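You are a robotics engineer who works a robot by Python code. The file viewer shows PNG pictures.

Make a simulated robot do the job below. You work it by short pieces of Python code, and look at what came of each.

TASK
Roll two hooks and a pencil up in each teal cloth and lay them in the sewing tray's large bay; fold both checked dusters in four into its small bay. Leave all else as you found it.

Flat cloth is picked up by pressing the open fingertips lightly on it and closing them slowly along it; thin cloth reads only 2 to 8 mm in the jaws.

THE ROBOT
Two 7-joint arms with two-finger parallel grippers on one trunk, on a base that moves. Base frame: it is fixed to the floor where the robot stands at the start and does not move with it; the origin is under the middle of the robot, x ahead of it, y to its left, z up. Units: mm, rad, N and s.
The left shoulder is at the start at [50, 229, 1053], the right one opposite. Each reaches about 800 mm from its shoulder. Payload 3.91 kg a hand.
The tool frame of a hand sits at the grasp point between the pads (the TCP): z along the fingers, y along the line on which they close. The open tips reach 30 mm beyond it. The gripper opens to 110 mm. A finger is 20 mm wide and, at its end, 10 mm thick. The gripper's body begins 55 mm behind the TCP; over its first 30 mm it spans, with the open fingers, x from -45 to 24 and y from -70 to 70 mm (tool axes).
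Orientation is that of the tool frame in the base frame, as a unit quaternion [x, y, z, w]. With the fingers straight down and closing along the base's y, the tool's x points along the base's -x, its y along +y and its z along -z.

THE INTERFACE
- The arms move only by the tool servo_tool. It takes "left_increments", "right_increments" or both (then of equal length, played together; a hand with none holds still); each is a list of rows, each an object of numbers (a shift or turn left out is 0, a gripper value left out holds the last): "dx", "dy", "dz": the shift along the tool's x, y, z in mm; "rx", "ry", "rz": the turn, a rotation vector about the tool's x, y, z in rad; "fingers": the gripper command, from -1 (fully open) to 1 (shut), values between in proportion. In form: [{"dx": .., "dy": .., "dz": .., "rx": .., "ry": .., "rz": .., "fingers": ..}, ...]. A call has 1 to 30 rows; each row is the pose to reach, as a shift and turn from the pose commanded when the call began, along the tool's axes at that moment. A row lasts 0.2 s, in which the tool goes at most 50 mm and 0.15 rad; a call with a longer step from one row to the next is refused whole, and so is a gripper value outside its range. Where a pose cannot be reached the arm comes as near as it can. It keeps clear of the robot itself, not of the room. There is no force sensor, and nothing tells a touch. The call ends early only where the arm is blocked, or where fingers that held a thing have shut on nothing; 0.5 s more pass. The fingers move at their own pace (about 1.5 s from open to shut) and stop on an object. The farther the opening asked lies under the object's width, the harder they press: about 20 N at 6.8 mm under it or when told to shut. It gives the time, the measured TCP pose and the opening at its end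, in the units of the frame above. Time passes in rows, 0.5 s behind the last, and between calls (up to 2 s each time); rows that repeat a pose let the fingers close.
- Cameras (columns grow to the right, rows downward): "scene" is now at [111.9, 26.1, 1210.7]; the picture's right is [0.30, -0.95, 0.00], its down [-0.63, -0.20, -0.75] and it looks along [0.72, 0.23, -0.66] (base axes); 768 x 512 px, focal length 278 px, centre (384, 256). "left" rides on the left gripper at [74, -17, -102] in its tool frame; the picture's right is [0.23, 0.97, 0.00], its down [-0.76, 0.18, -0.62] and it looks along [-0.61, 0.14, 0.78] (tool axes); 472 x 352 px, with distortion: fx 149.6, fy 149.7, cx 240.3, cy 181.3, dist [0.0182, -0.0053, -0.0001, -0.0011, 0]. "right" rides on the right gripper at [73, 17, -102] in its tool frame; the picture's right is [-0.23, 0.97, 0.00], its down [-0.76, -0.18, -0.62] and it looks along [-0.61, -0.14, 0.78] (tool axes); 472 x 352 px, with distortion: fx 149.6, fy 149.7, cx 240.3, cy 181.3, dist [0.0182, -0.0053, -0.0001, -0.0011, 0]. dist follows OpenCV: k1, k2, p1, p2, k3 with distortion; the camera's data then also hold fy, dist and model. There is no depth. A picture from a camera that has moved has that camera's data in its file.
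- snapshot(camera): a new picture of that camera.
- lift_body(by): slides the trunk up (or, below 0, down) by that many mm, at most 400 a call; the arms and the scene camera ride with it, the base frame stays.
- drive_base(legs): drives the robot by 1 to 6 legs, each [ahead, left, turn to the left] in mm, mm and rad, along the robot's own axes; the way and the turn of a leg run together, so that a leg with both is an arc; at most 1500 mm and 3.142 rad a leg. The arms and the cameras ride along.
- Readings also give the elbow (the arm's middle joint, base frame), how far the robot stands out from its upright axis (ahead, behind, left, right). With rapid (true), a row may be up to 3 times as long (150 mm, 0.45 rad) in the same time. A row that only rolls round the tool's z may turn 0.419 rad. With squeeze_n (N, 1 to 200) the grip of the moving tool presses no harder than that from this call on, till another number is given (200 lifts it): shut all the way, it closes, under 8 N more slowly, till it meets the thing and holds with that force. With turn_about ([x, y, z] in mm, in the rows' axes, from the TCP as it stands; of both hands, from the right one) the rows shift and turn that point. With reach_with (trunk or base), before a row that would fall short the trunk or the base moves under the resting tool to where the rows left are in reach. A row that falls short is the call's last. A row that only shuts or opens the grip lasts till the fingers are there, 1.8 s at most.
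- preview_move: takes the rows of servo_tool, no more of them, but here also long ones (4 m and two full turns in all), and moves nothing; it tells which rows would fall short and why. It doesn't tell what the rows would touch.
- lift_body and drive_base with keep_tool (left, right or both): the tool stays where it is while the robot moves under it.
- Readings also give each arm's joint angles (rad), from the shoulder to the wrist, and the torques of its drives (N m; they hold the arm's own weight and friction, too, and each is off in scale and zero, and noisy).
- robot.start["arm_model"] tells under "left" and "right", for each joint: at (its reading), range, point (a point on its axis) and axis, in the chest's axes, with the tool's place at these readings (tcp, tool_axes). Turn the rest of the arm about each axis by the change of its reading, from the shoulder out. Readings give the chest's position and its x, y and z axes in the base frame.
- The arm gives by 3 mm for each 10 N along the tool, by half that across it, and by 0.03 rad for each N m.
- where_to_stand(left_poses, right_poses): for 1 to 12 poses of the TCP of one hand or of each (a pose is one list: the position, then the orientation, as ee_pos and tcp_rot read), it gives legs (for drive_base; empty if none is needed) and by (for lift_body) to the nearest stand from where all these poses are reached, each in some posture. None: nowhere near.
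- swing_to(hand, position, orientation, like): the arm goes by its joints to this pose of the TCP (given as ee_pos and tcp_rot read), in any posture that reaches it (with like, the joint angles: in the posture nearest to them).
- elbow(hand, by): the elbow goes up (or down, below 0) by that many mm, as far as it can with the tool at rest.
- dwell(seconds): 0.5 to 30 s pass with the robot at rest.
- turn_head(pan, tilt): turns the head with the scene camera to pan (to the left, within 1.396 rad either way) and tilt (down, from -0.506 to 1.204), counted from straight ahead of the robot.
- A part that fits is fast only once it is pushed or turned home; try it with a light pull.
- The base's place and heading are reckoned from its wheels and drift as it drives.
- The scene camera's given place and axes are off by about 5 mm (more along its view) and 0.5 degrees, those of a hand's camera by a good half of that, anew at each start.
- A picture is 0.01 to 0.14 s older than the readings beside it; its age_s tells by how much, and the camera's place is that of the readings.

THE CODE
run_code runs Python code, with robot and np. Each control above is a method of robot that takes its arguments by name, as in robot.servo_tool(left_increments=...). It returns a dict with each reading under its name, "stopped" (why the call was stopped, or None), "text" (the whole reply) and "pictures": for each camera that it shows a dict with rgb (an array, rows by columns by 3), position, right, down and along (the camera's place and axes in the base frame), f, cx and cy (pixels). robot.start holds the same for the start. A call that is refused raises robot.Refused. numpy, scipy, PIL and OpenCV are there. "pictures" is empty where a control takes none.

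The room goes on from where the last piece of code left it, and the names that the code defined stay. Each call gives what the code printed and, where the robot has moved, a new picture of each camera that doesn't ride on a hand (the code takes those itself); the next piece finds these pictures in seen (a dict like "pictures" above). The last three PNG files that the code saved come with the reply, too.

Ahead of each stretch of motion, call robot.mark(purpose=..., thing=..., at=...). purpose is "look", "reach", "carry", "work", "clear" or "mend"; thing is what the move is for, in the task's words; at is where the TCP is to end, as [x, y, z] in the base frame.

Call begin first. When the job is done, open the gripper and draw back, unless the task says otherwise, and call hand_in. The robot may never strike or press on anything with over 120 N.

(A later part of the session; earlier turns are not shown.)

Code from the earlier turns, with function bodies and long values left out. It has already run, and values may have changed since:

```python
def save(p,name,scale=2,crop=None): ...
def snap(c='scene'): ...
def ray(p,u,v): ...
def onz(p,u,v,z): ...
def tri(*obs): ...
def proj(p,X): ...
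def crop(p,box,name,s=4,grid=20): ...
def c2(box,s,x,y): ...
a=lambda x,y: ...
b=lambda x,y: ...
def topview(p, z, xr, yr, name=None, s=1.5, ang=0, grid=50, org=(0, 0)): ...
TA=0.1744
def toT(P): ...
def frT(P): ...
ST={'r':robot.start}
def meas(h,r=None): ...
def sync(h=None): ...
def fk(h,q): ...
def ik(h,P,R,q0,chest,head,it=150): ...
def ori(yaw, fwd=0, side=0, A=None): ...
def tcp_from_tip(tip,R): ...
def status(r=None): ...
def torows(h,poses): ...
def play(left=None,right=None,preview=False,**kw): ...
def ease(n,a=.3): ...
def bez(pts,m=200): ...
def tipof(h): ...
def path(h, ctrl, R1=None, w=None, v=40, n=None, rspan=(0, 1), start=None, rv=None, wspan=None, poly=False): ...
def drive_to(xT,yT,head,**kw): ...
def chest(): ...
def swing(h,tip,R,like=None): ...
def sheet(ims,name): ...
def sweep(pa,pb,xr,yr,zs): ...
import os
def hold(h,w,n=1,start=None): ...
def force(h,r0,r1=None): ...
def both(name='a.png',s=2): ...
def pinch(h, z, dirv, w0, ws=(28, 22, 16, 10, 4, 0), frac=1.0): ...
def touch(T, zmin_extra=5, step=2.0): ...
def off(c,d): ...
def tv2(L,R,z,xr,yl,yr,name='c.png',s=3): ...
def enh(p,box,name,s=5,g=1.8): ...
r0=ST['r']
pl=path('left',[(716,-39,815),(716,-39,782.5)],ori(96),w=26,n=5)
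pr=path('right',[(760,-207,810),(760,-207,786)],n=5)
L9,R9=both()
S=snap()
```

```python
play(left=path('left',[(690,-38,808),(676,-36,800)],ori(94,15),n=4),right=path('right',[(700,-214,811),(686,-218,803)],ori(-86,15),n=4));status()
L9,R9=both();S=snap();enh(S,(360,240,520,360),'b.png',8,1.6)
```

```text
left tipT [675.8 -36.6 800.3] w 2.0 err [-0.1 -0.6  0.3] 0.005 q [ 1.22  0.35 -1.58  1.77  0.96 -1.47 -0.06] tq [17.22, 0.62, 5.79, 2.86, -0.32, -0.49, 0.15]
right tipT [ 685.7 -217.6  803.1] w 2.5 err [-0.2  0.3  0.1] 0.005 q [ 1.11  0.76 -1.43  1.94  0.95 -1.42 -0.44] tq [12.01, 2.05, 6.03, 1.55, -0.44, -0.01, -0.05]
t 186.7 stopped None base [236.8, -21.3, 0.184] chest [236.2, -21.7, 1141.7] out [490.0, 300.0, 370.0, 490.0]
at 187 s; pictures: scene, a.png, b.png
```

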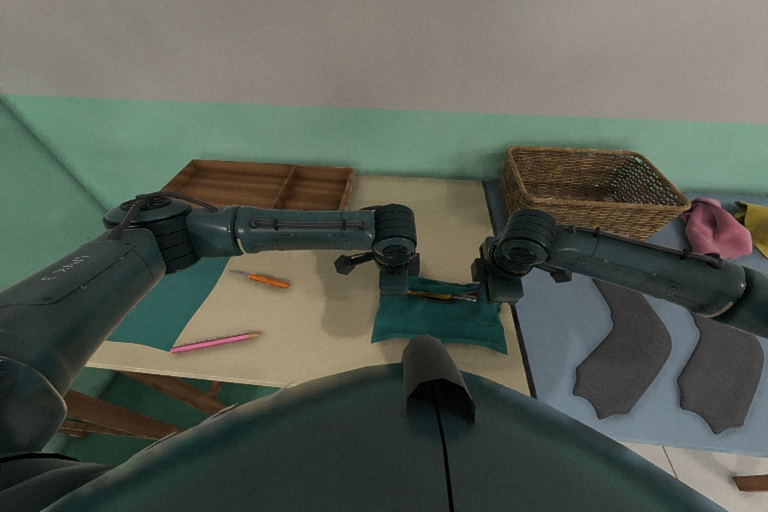

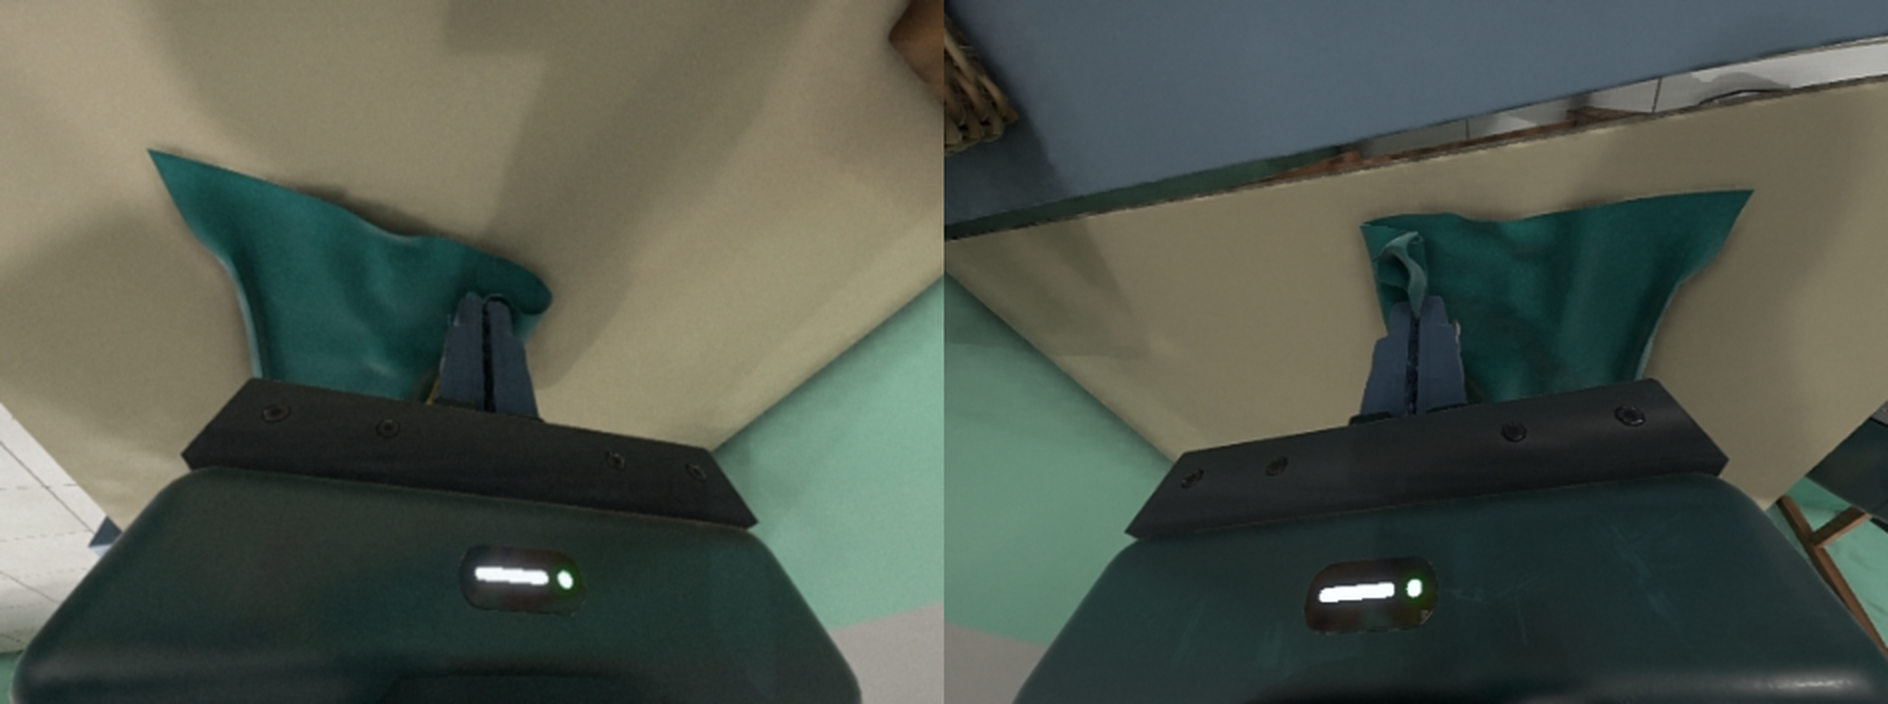

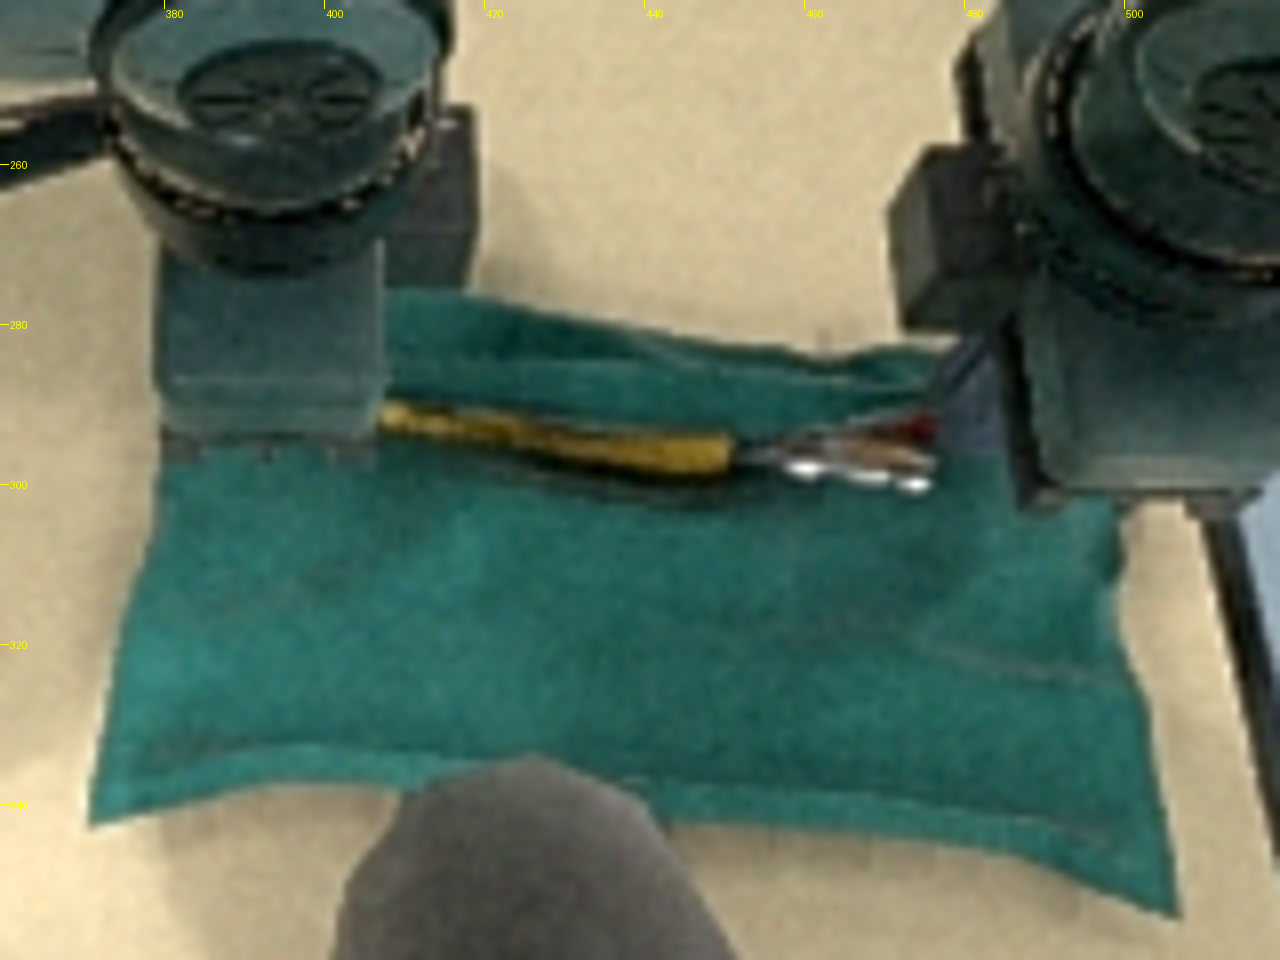

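```python
pl=path('left',[(668,-37,795)],n=2);pr=path('right',[(680,-219,799)],n=2)
pl+=path('left',[(663,-37,796)],w=16,n=2,start=pl[-1]);pr+=path('right',[(675,-219,800)],w=16,n=2,start=pr[-1])
play(left=pl,right=pr)
robot.mark(purpose='reach',thing='teal cloth',at=frT([580,-55,812]).round().tolist())
pl=path('left',[(658,-37,845),(610,-50,850)],ori(90),w=34,n=5,wspan=(.4,1));pr=path('right',[(670,-219,847),(612,-212,852)],ori(-90),w=34,n=5,wspan=(.4,1))
play(left=pl,right=pr);status()
L9,R9=both();S=snap();enh(S,(360,240,520,360),'b.png',8,1.6)
for P in (L9,R9): P['rgb']=np.clip(P['rgb']*1.6,0,255).astype(np.uint8)
tv2(L9,R9,788,(530,760),(-170,20),(-290,-100),s=4)
```

```text
left tipT [610.  -49.6 850.5] w 34.0 err [-0.   0.5  0.5] 0.004 q [ 1.27  0.32 -1.48  1.83  1.3  -1.64 -0.09] tq [17.57, -1.72, 5.82, 2.36, 0.04, 0.01, 0.05]
right tipT [ 611.4 -211.8  852.1] w 34.5 err [-0.7  0.3  0.1] 0.005 q [ 1.18  0.77 -1.36  2.06  1.3  -1.65 -0.3 ] tq [11.58, -0.04, 5.8, 1.13, 0.04, 0.27, 0.02]
t 190.3 stopped None base [236.8, -21.3, 0.184] chest [236.1, -21.5, 1141.3] out [440.0, 300.0, 360.0, 500.0]
at 190 s; pictures: scene, a.png, b.png, c.png
```

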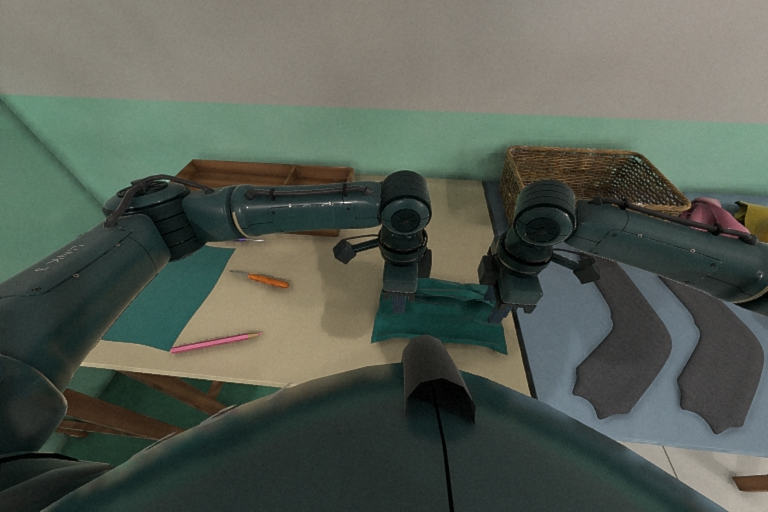

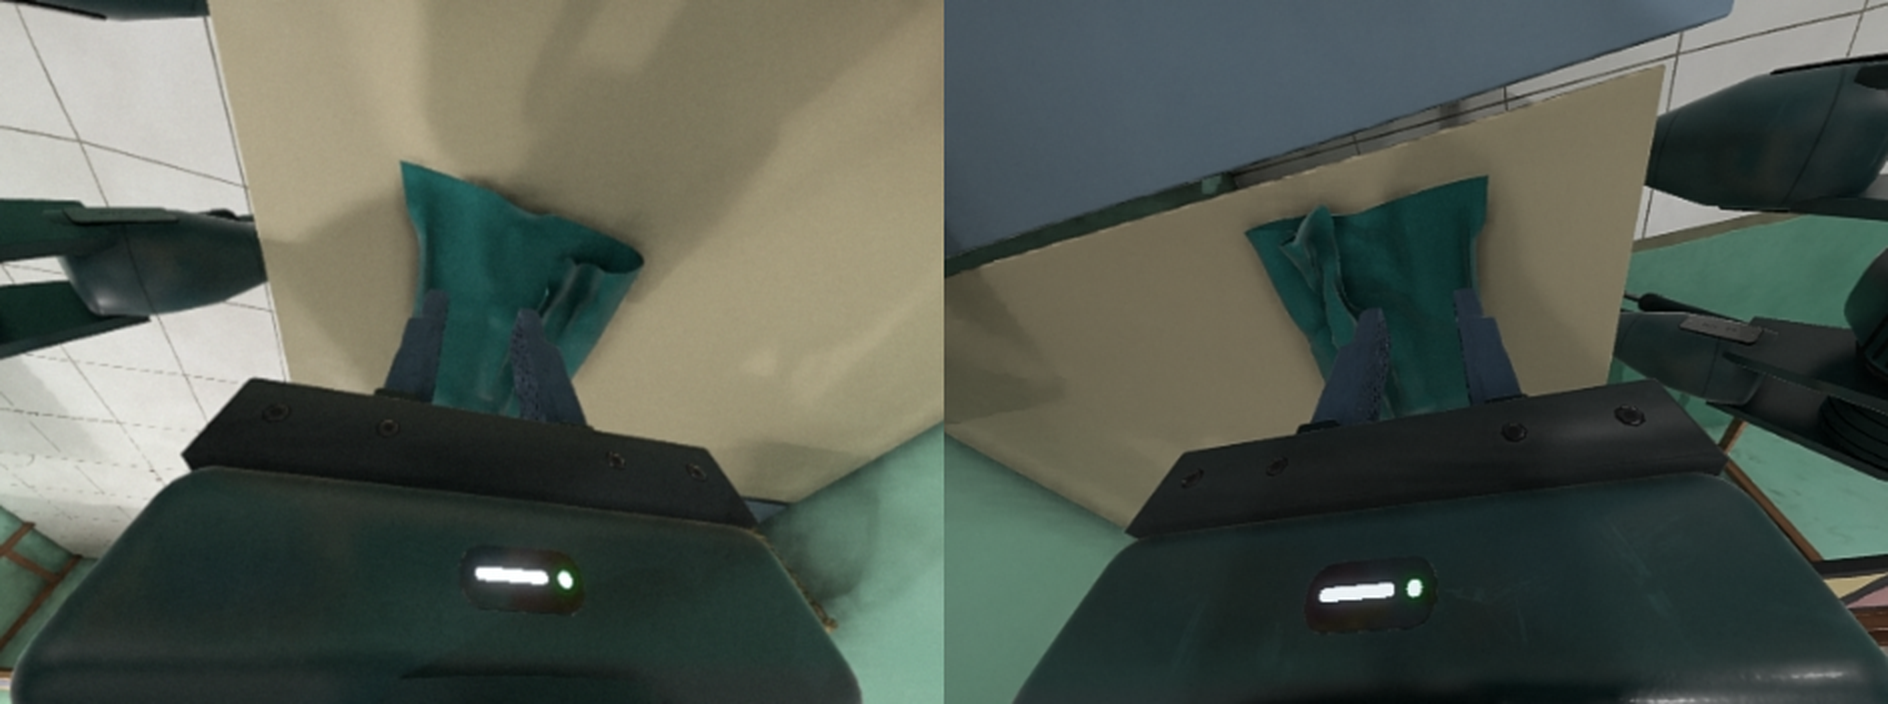

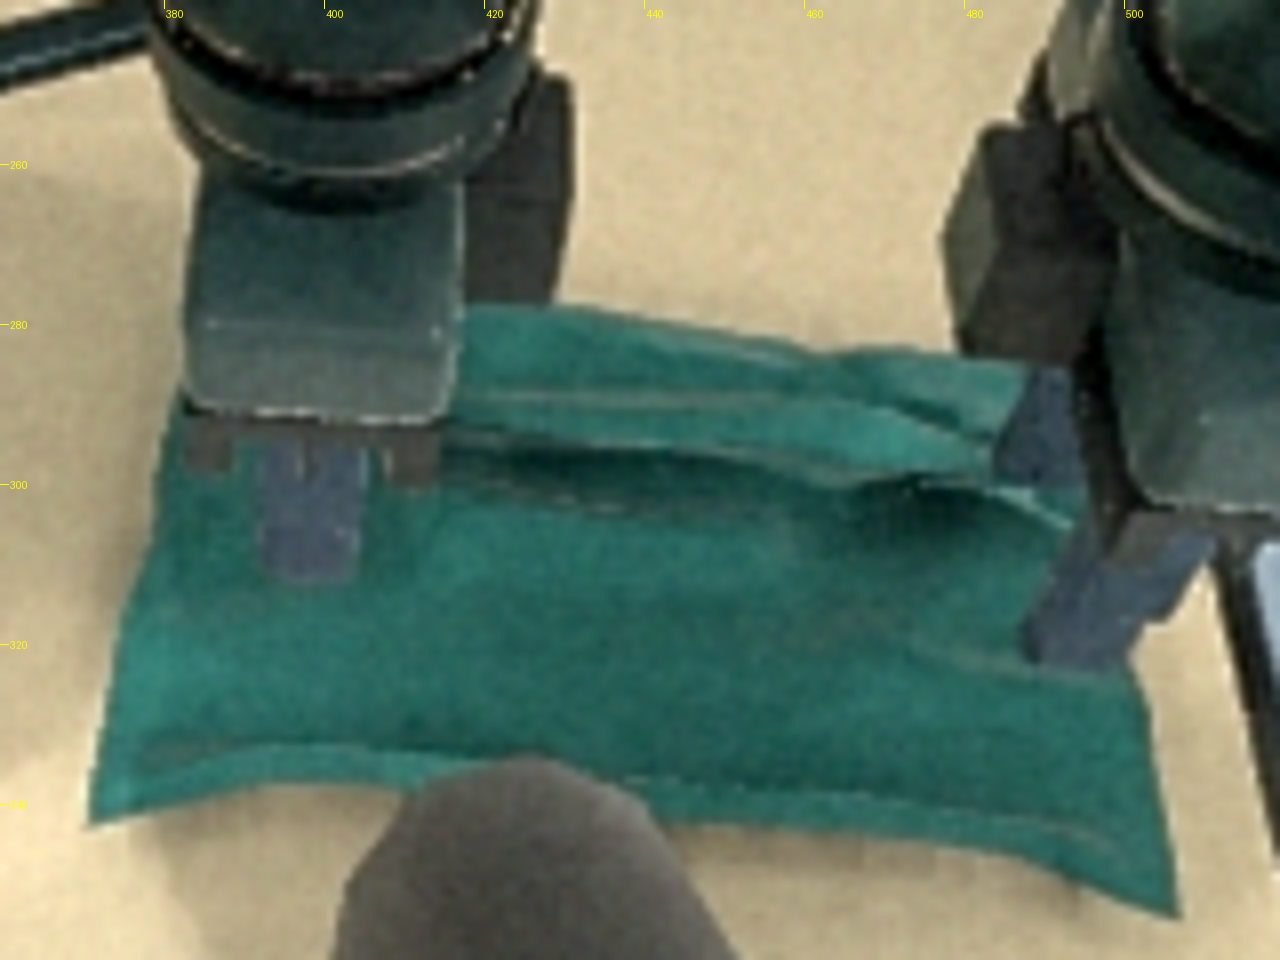

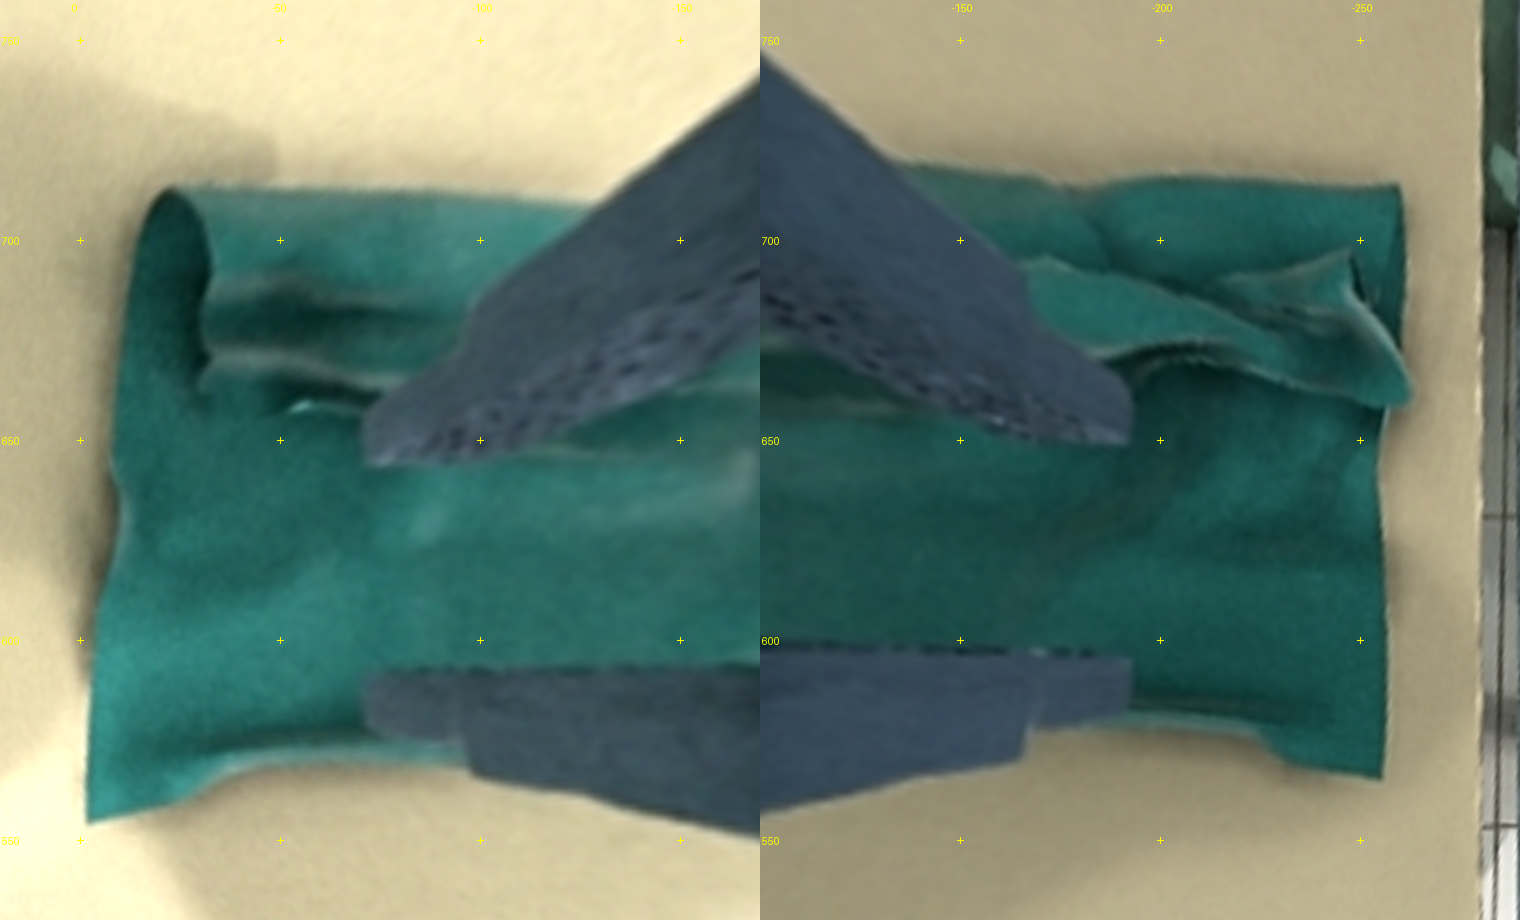

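```python
status()
S=snap('scene'); save(S,'scene.png')
L,R=both('hands.png')
```

```text
left tipT [610.  -49.6 850.5] w 34.0 err [-0.   0.5  0.5] 0.004 q [ 1.27  0.32 -1.48  1.83  1.3  -1.64 -0.09] tq [17.57, -1.72, 5.82, 2.36, 0.04, 0.01, 0.05]
right tipT [ 611.4 -211.8  852.1] w 34.5 err [-0.7  0.3  0.1] 0.005 q [ 1.18  0.77 -1.36  2.06  1.3  -1.65 -0.3 ] tq [11.58, -0.04, 5.8, 1.13, 0.04, 0.27, 0.02]
t 190.3 stopped None base [236.8, -21.3, 0.184] chest [236.1, -21.5, 1141.3] out [440.0, 300.0, 360.0, 500.0]
at 190 s; pictures: scene.png, hands.png
```

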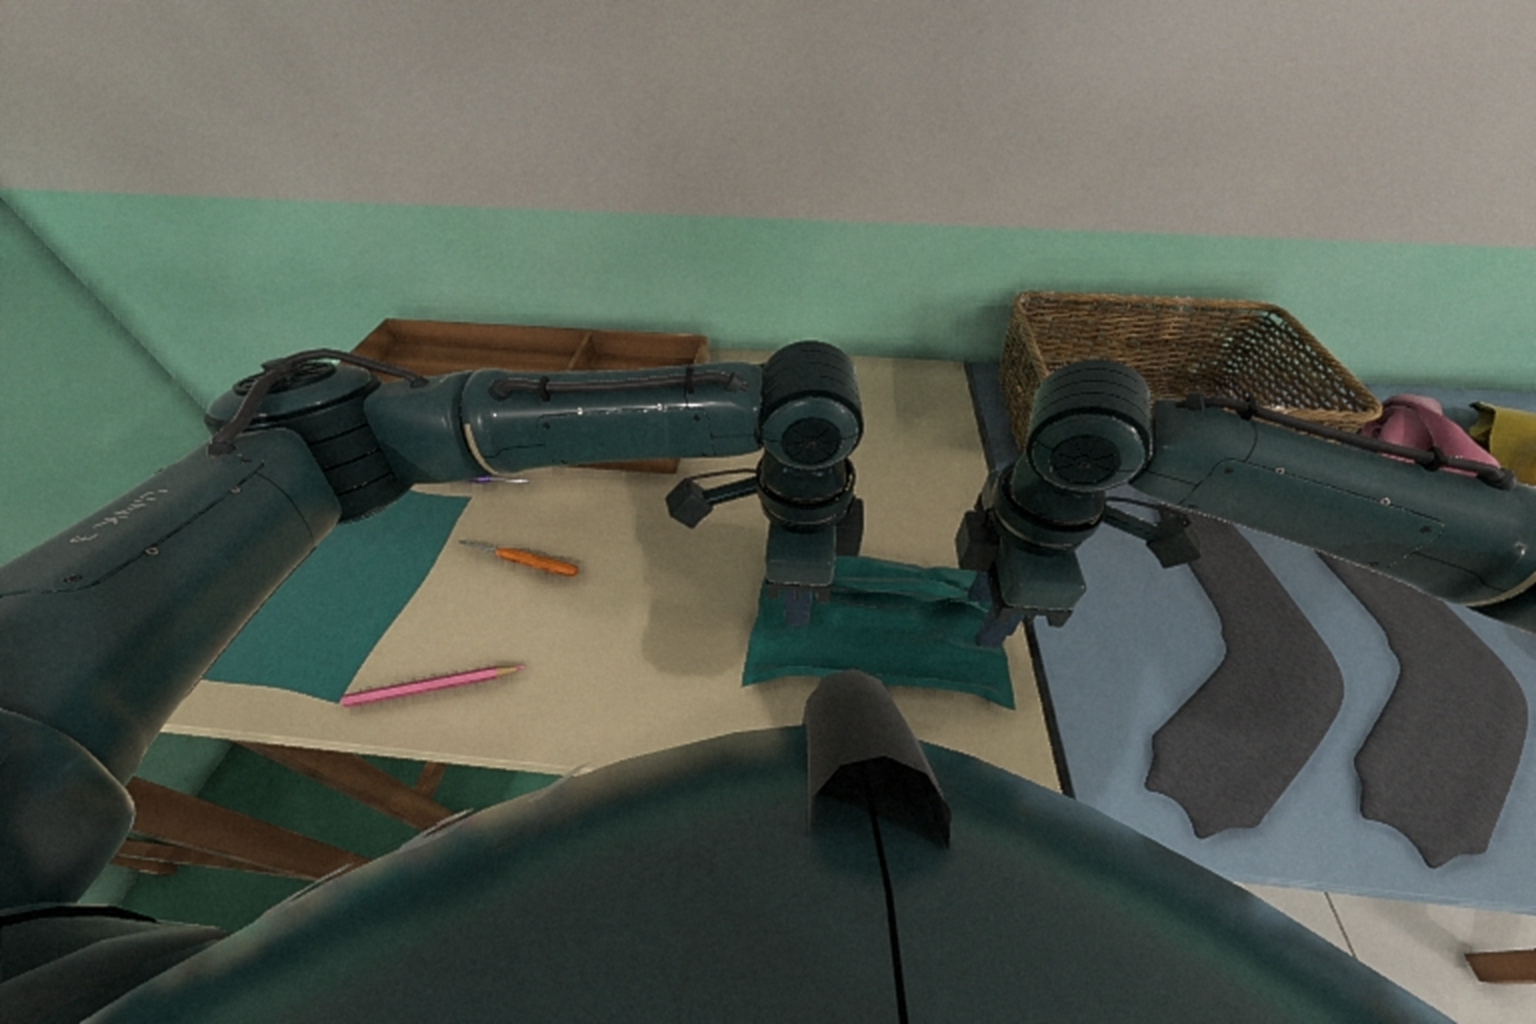

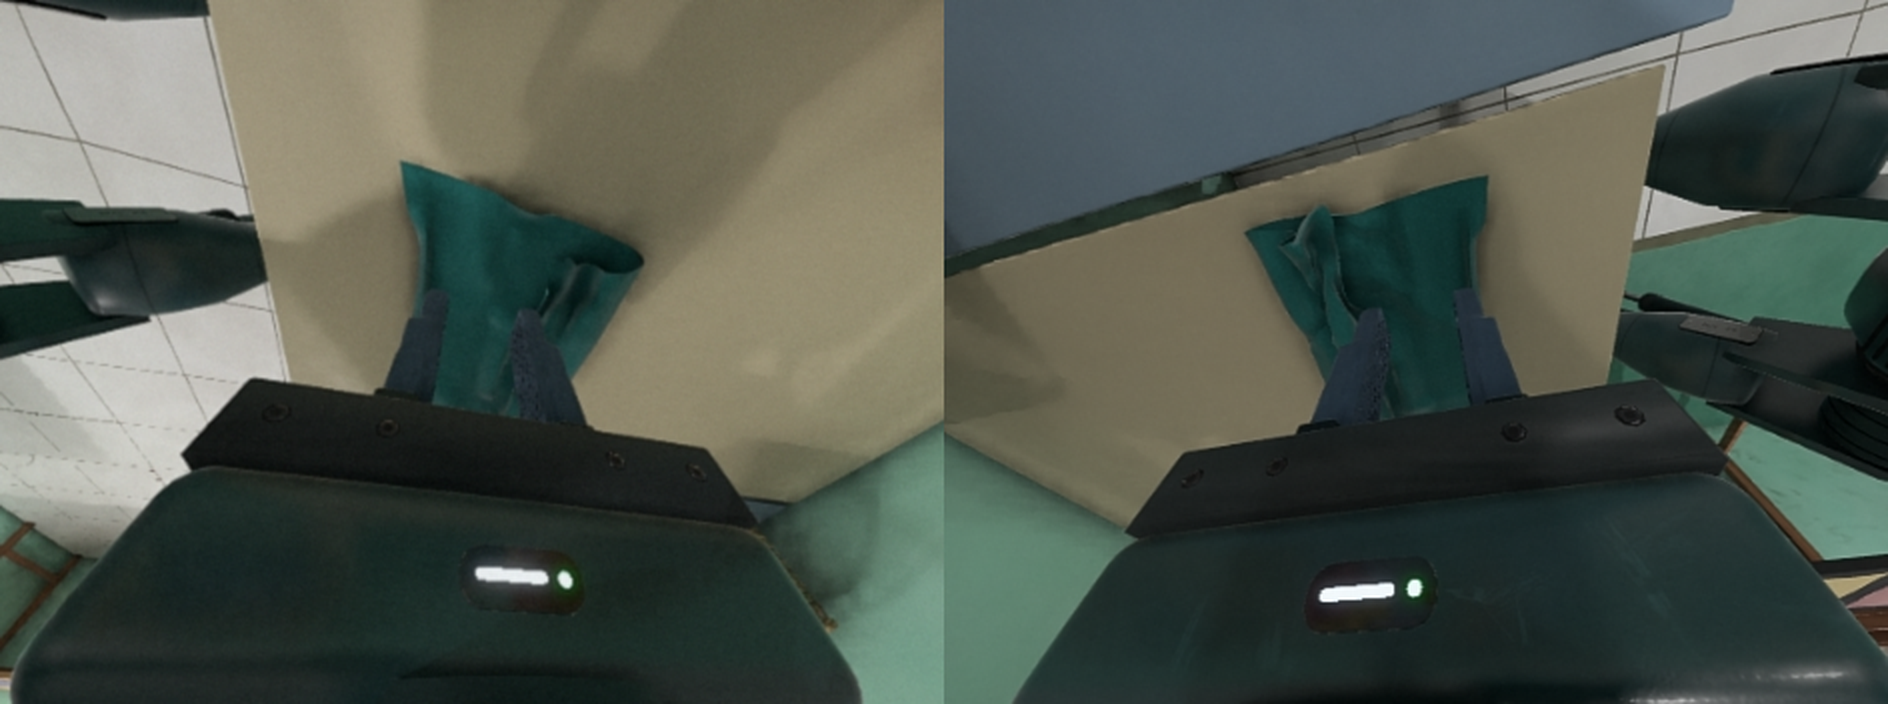

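```python
tv2(L,R,786,(530,760),(-150,30),(-290,-110),'c.png',4)
enh(S,(350,260,530,370),'s.png',7,2.0)
enh(L,(180,60,340,220),'l.png',6,2.0)
enh(R,(130,70,290,230),'r.png',6,2.0)
sheet(['l.png','r.png'],'lr.png');os.remove('l.png');os.remove('r.png')
```

```text
at 190 s; pictures: c.png, s.png, lr.png
```

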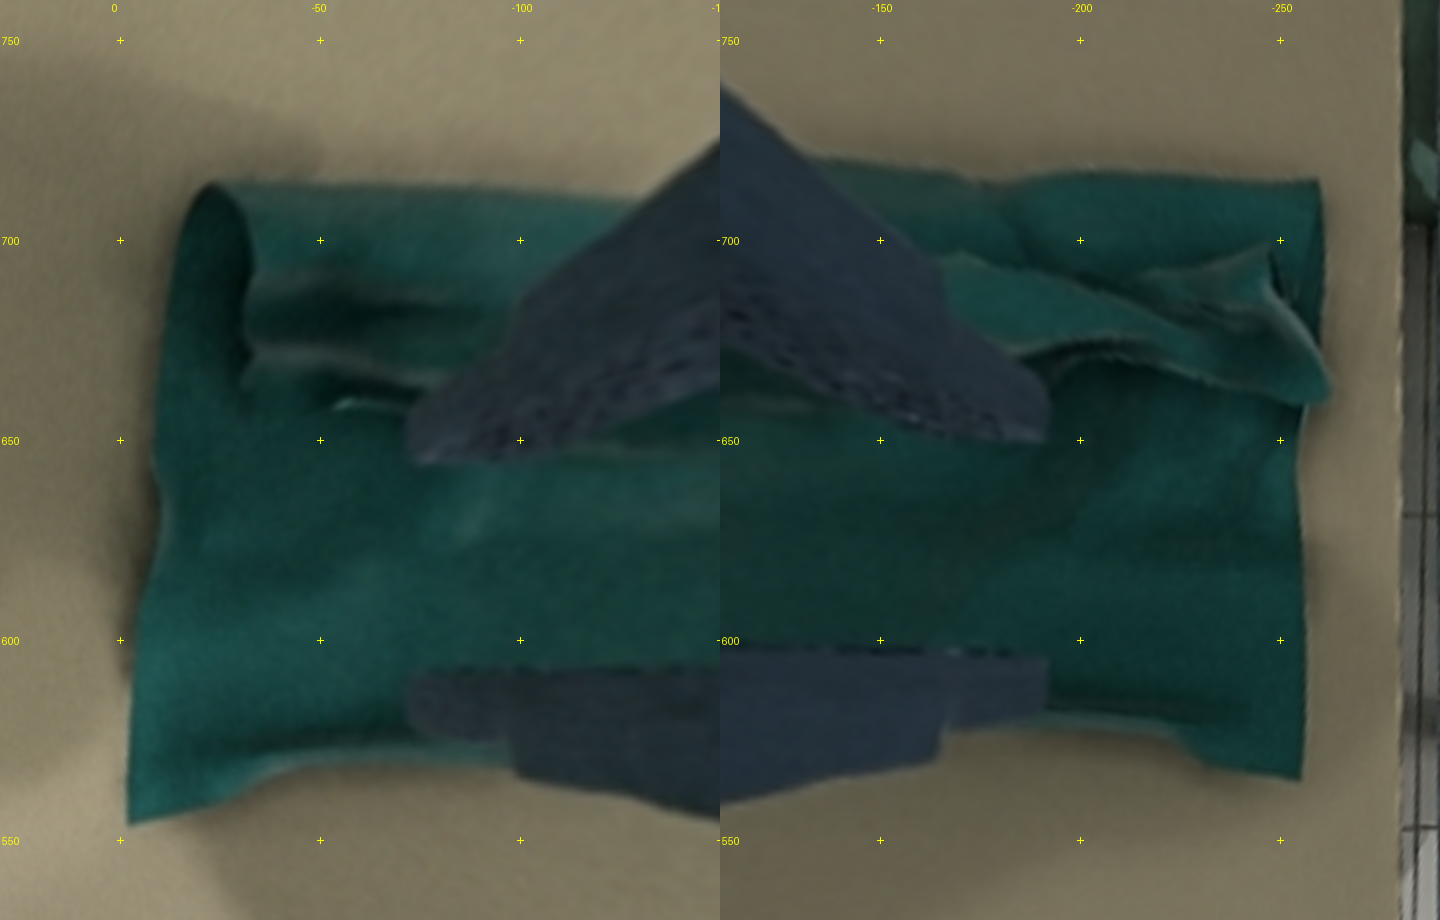

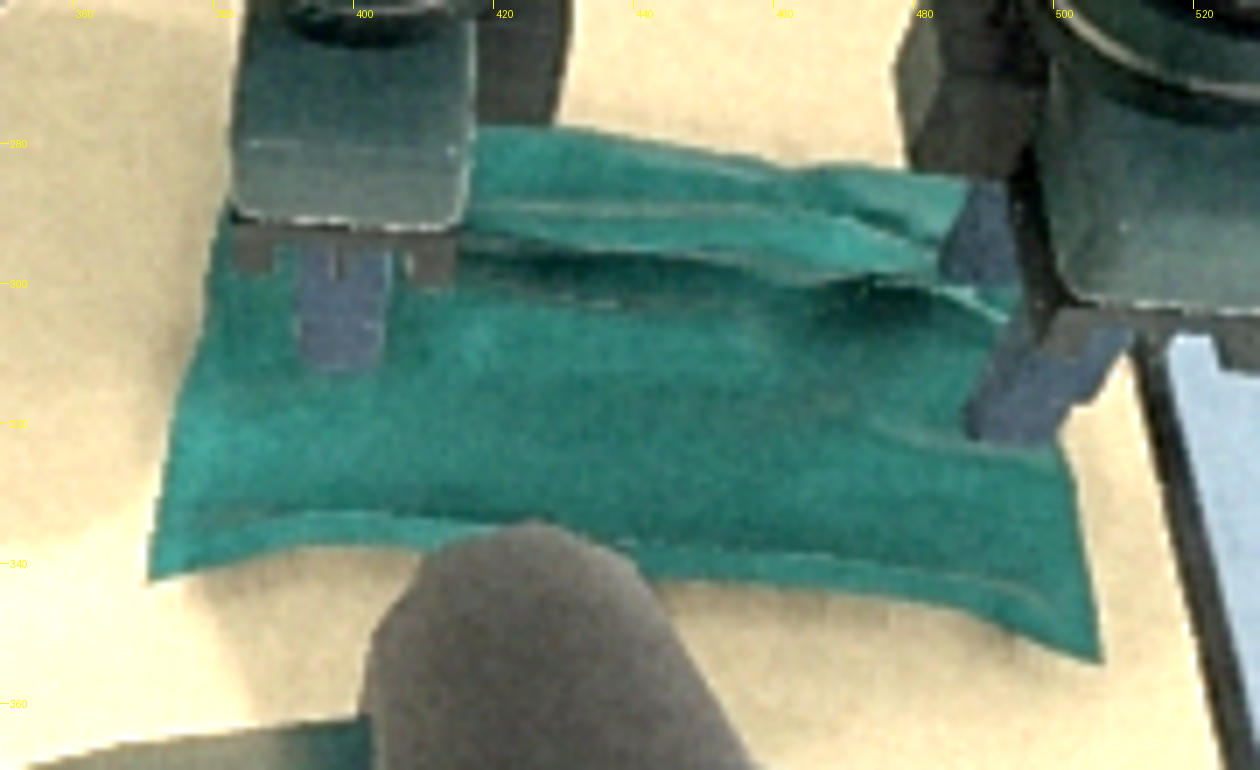

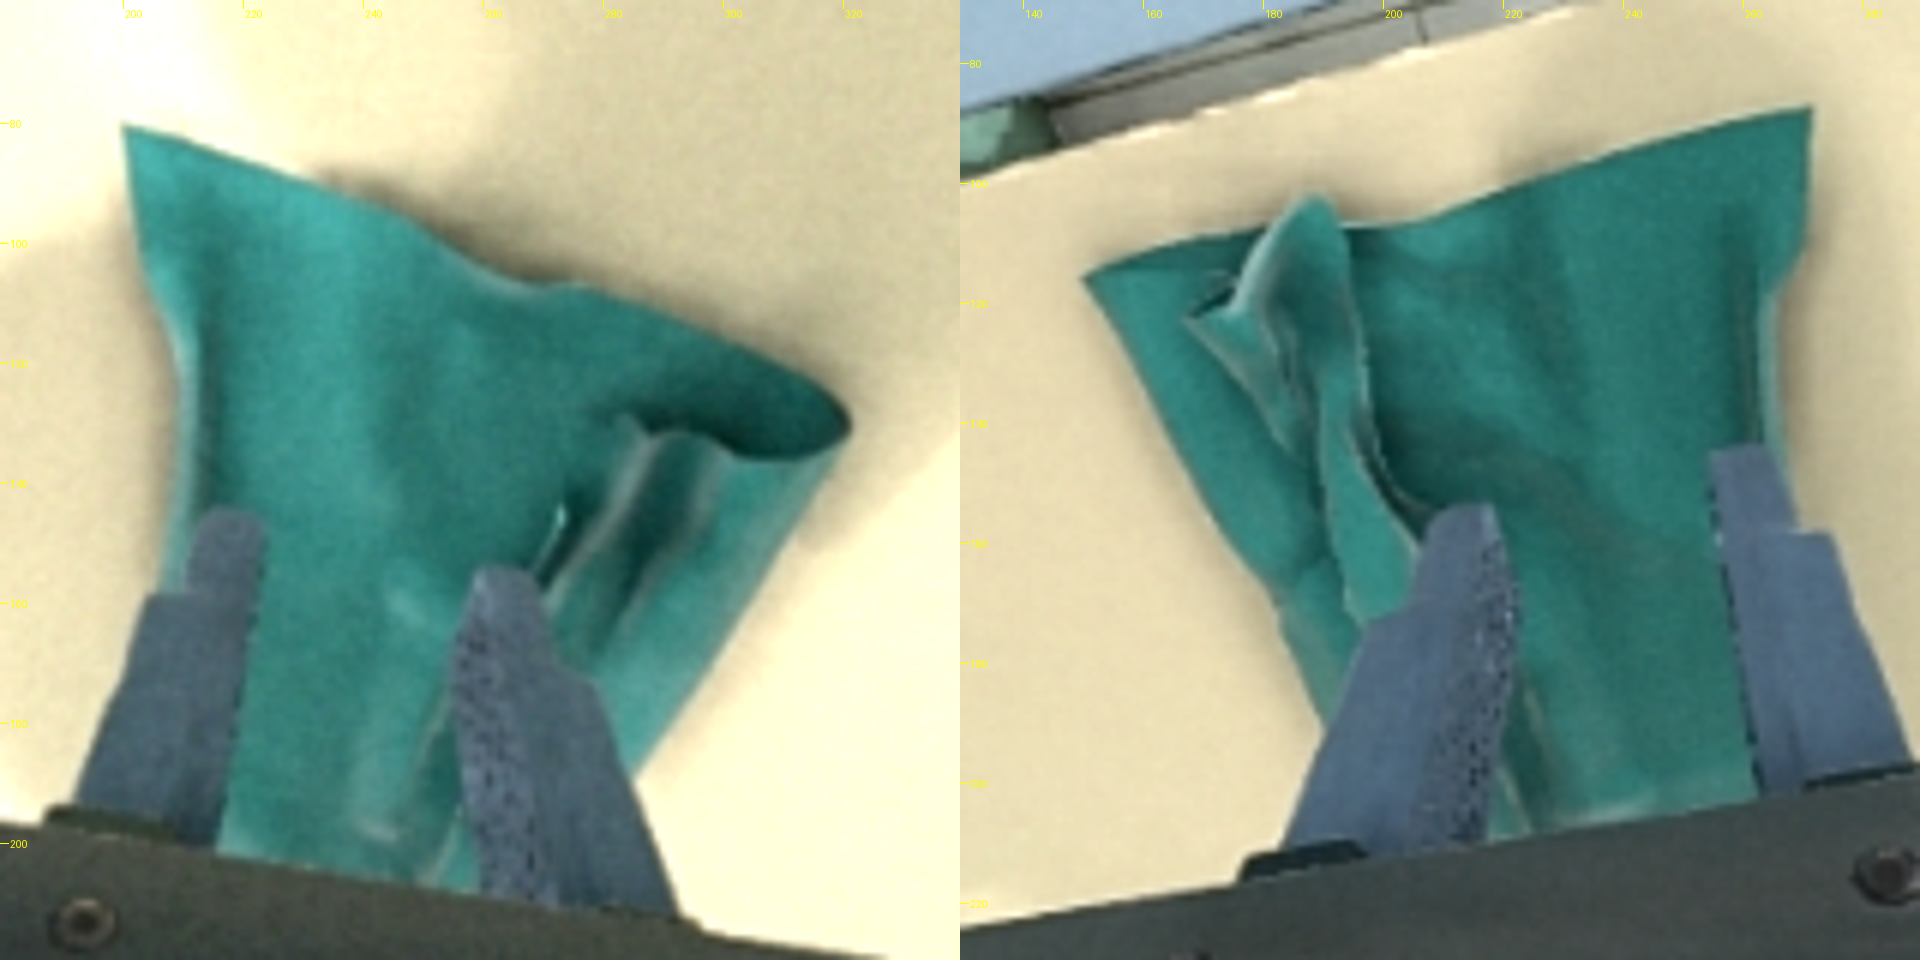

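```python
robot.mark(purpose='reach',thing='teal cloth (near edge)',at=frT([566,-55,808]).round().tolist())
r0=ST['r']
pl=path('left',[(566,-55,835),(566,-55,800),(566,-55,778.5)],w=24,v=20)
pr=path('right',[(575,-205,837),(575,-205,802),(575,-205,780.5)],w=24,n=len(pl))
play(left=pl,right=pr)
print(force('left',r0),force('right',r0))
play(left=pinch('left',778.5,(1,0,0),24,ws=(18,12,6,0,0)),right=pinch('right',780.5,(1,0,0),24,ws=(18,12,6,0,0)))
status()
L,R=both('hands.png')
```

```text
[-0.5 -1.3 -7.8] [-0.3  0.3 -5.3]
left tipT [575.9 -55.2 780. ] w 2.0 err [-0.7 -0.   1.5] 0.009 q [ 1.15  0.31 -1.6   1.86  1.14 -1.53 -0.02] tq [14.19, -1.39, 4.07, 1.79, -0.09, 0.32, 0.12]
right tipT [ 585.3 -204.7  782.1] w 2.0 err [-0.3  0.2  1.6] 0.004 q [ 1.04  0.76 -1.45  2.07  1.11 -1.52 -0.27] tq [8.9, 0.32, 3.88, 1.61, -0.26, 0.45, -0.05]
t 193.0 stopped None base [236.8, -21.3, 0.184] chest [235.6, -21.9, 1142.4] out [410.0, 300.0, 360.0, 490.0]
at 193 s; pictures: scene, hands.png
```

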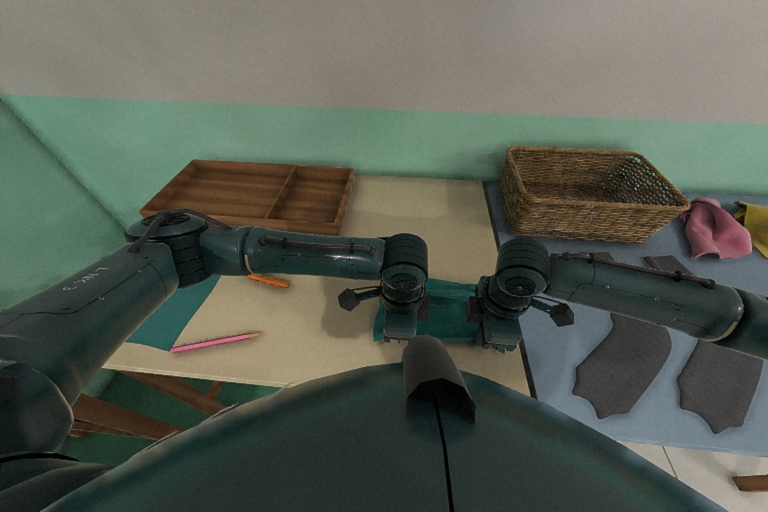

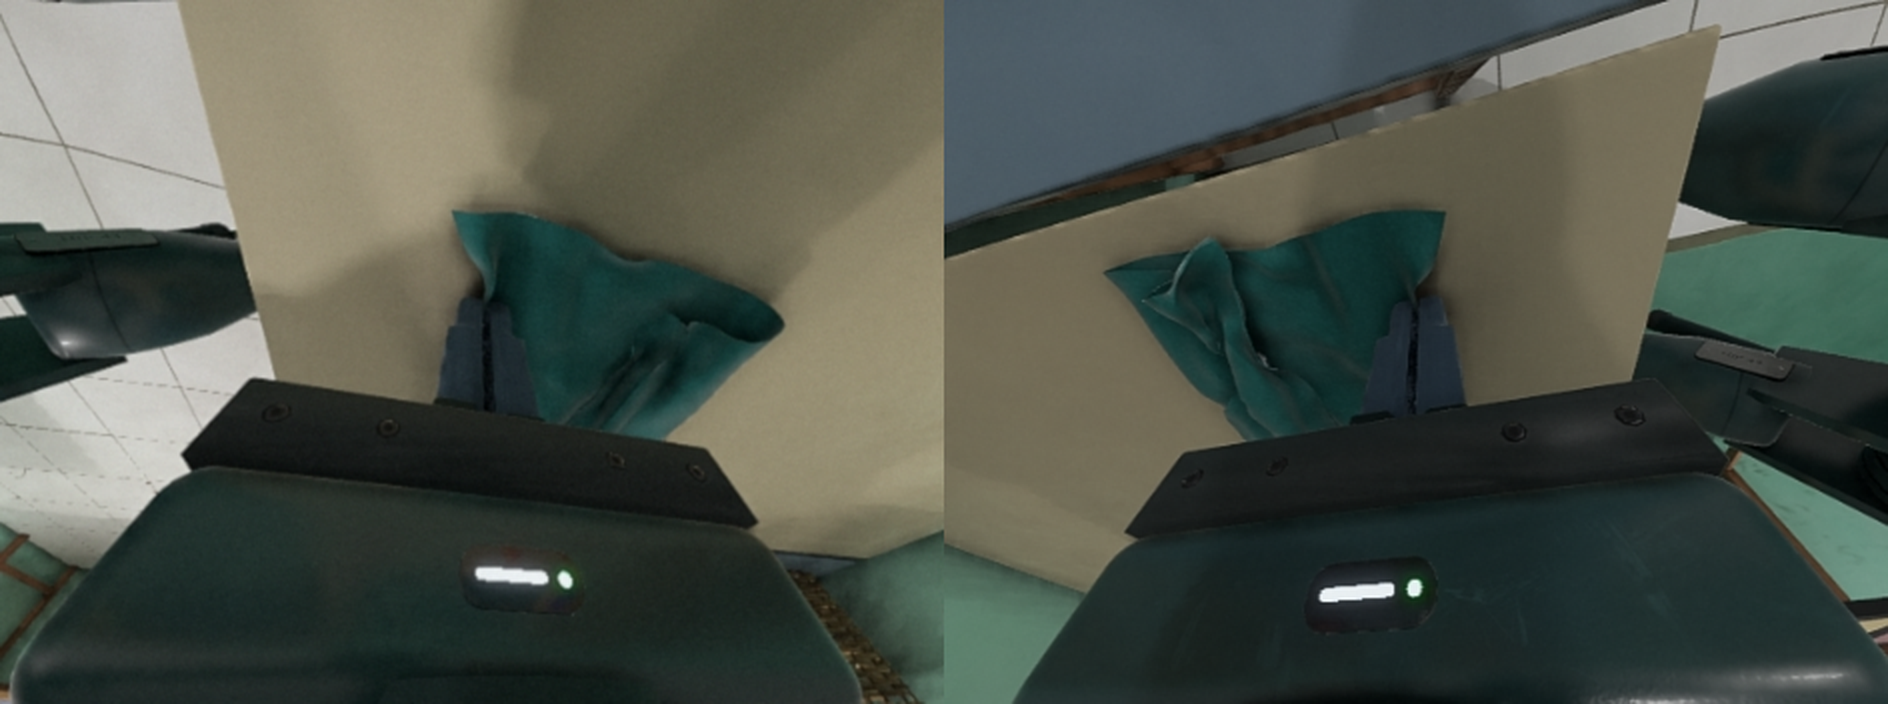

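```python
enh(L,(220,90,400,220),'l.png',5,2.0)
enh(R,(70,90,250,220),'r.png',5,2.0)
sheet(['l.png','r.png'],'lr0.png');os.remove('l.png');os.remove('r.png')
c=[(579,-55,812),(600,-55,838),(625,-55,853),(652,-55,858),(678,-55,853),(700,-55,840),(714,-55,823),(724,-55,810)]
pl=path('left',c,R1=ori(90,-12),v=20,poly=True,rspan=(.2,1))
pr=path('right',off(c,(8,-150,2)),R1=ori(-90,-12),n=len(pl),poly=True,rspan=(.2,1))
print(len(pl))
r=play(left=pl+path('left',[(758,-55,792)],start=pl[-1],n=2),right=pr+path('right',[(766,-205,794)],start=pr[-1],n=2),preview=True)
```

```text
15
every row is in reach
at 193 s; pictures: scene, lr0.png
```

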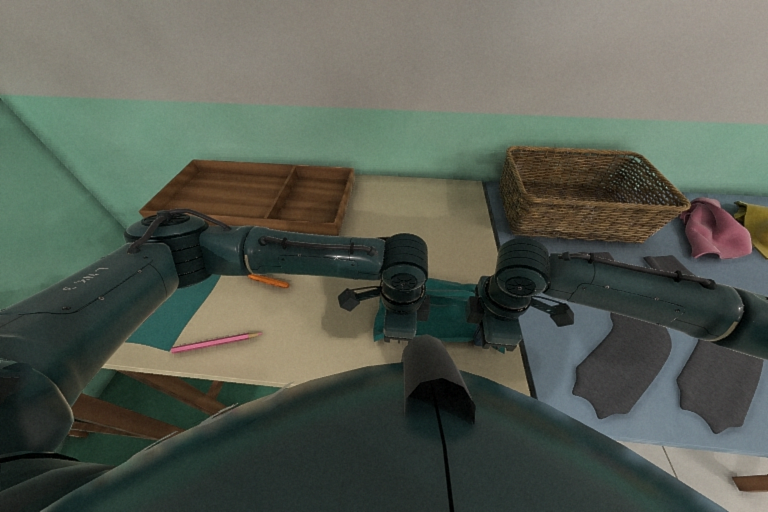

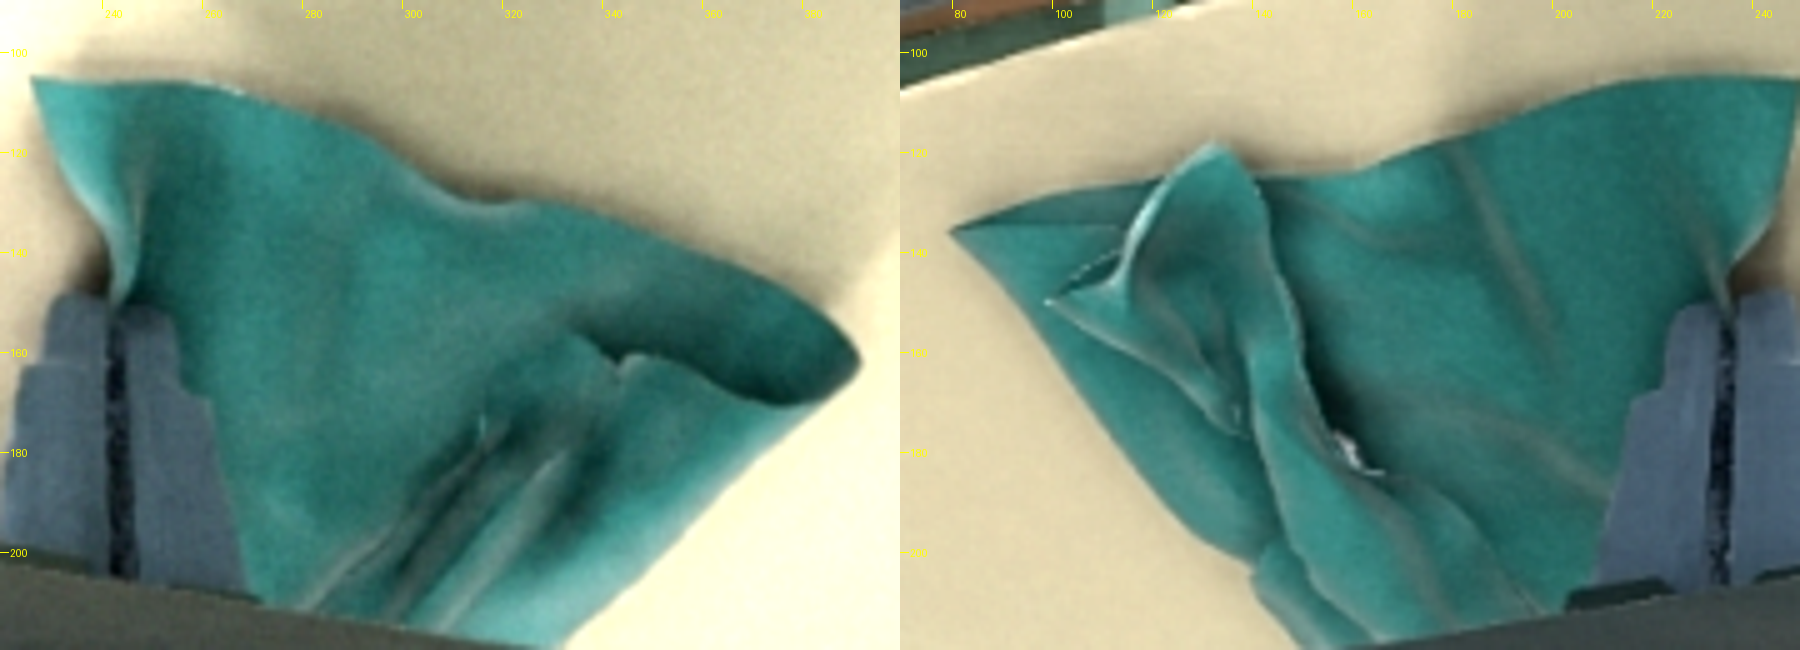

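```python
robot.mark(purpose='work',thing='teal cloth (roll it over the hooks and pencil)',at=frT([750,-55,822]).round().tolist())
play(left=pl,right=pr)
status()
L,R=both('hands.png')
enh(L,(110,80,310,220),'l.png',5,2.0)
enh(R,(170,80,370,220),'r.png',5,2.0)
sheet(['l.png','r.png'],'lr.png');os.remove('l.png');os.remove('r.png')
tv2(L,R,790,(600,780),(-110,30),(-290,-150),'c.png',4)
```

```text
left tipT [724.1 -55.1 810. ] w 2.0 err [ 0.1 -0.1  0.1] 0.004 q [ 1.27  0.08 -1.44  1.02  1.42 -1.62 -0.65] tq [20.76, -1.44, 4.7, 3.29, 0.01, -0.1, 0.09]
right tipT [ 731.7 -205.   811.4] w 2.0 err [-0.4 -0.  -0.5] 0.003 q [ 1.22  0.44 -1.36  1.26  1.4  -1.67 -0.77] tq [15.52, 0.46, 5.11, 2.24, 0.0, 0.16, 0.11]
t 196.3 stopped None base [236.8, -21.3, 0.184] chest [236.3, -21.8, 1142.6] out [600.0, 300.0, 300.0, 420.0]
at 196 s; pictures: scene, hands.png, lr.png, c.png
```

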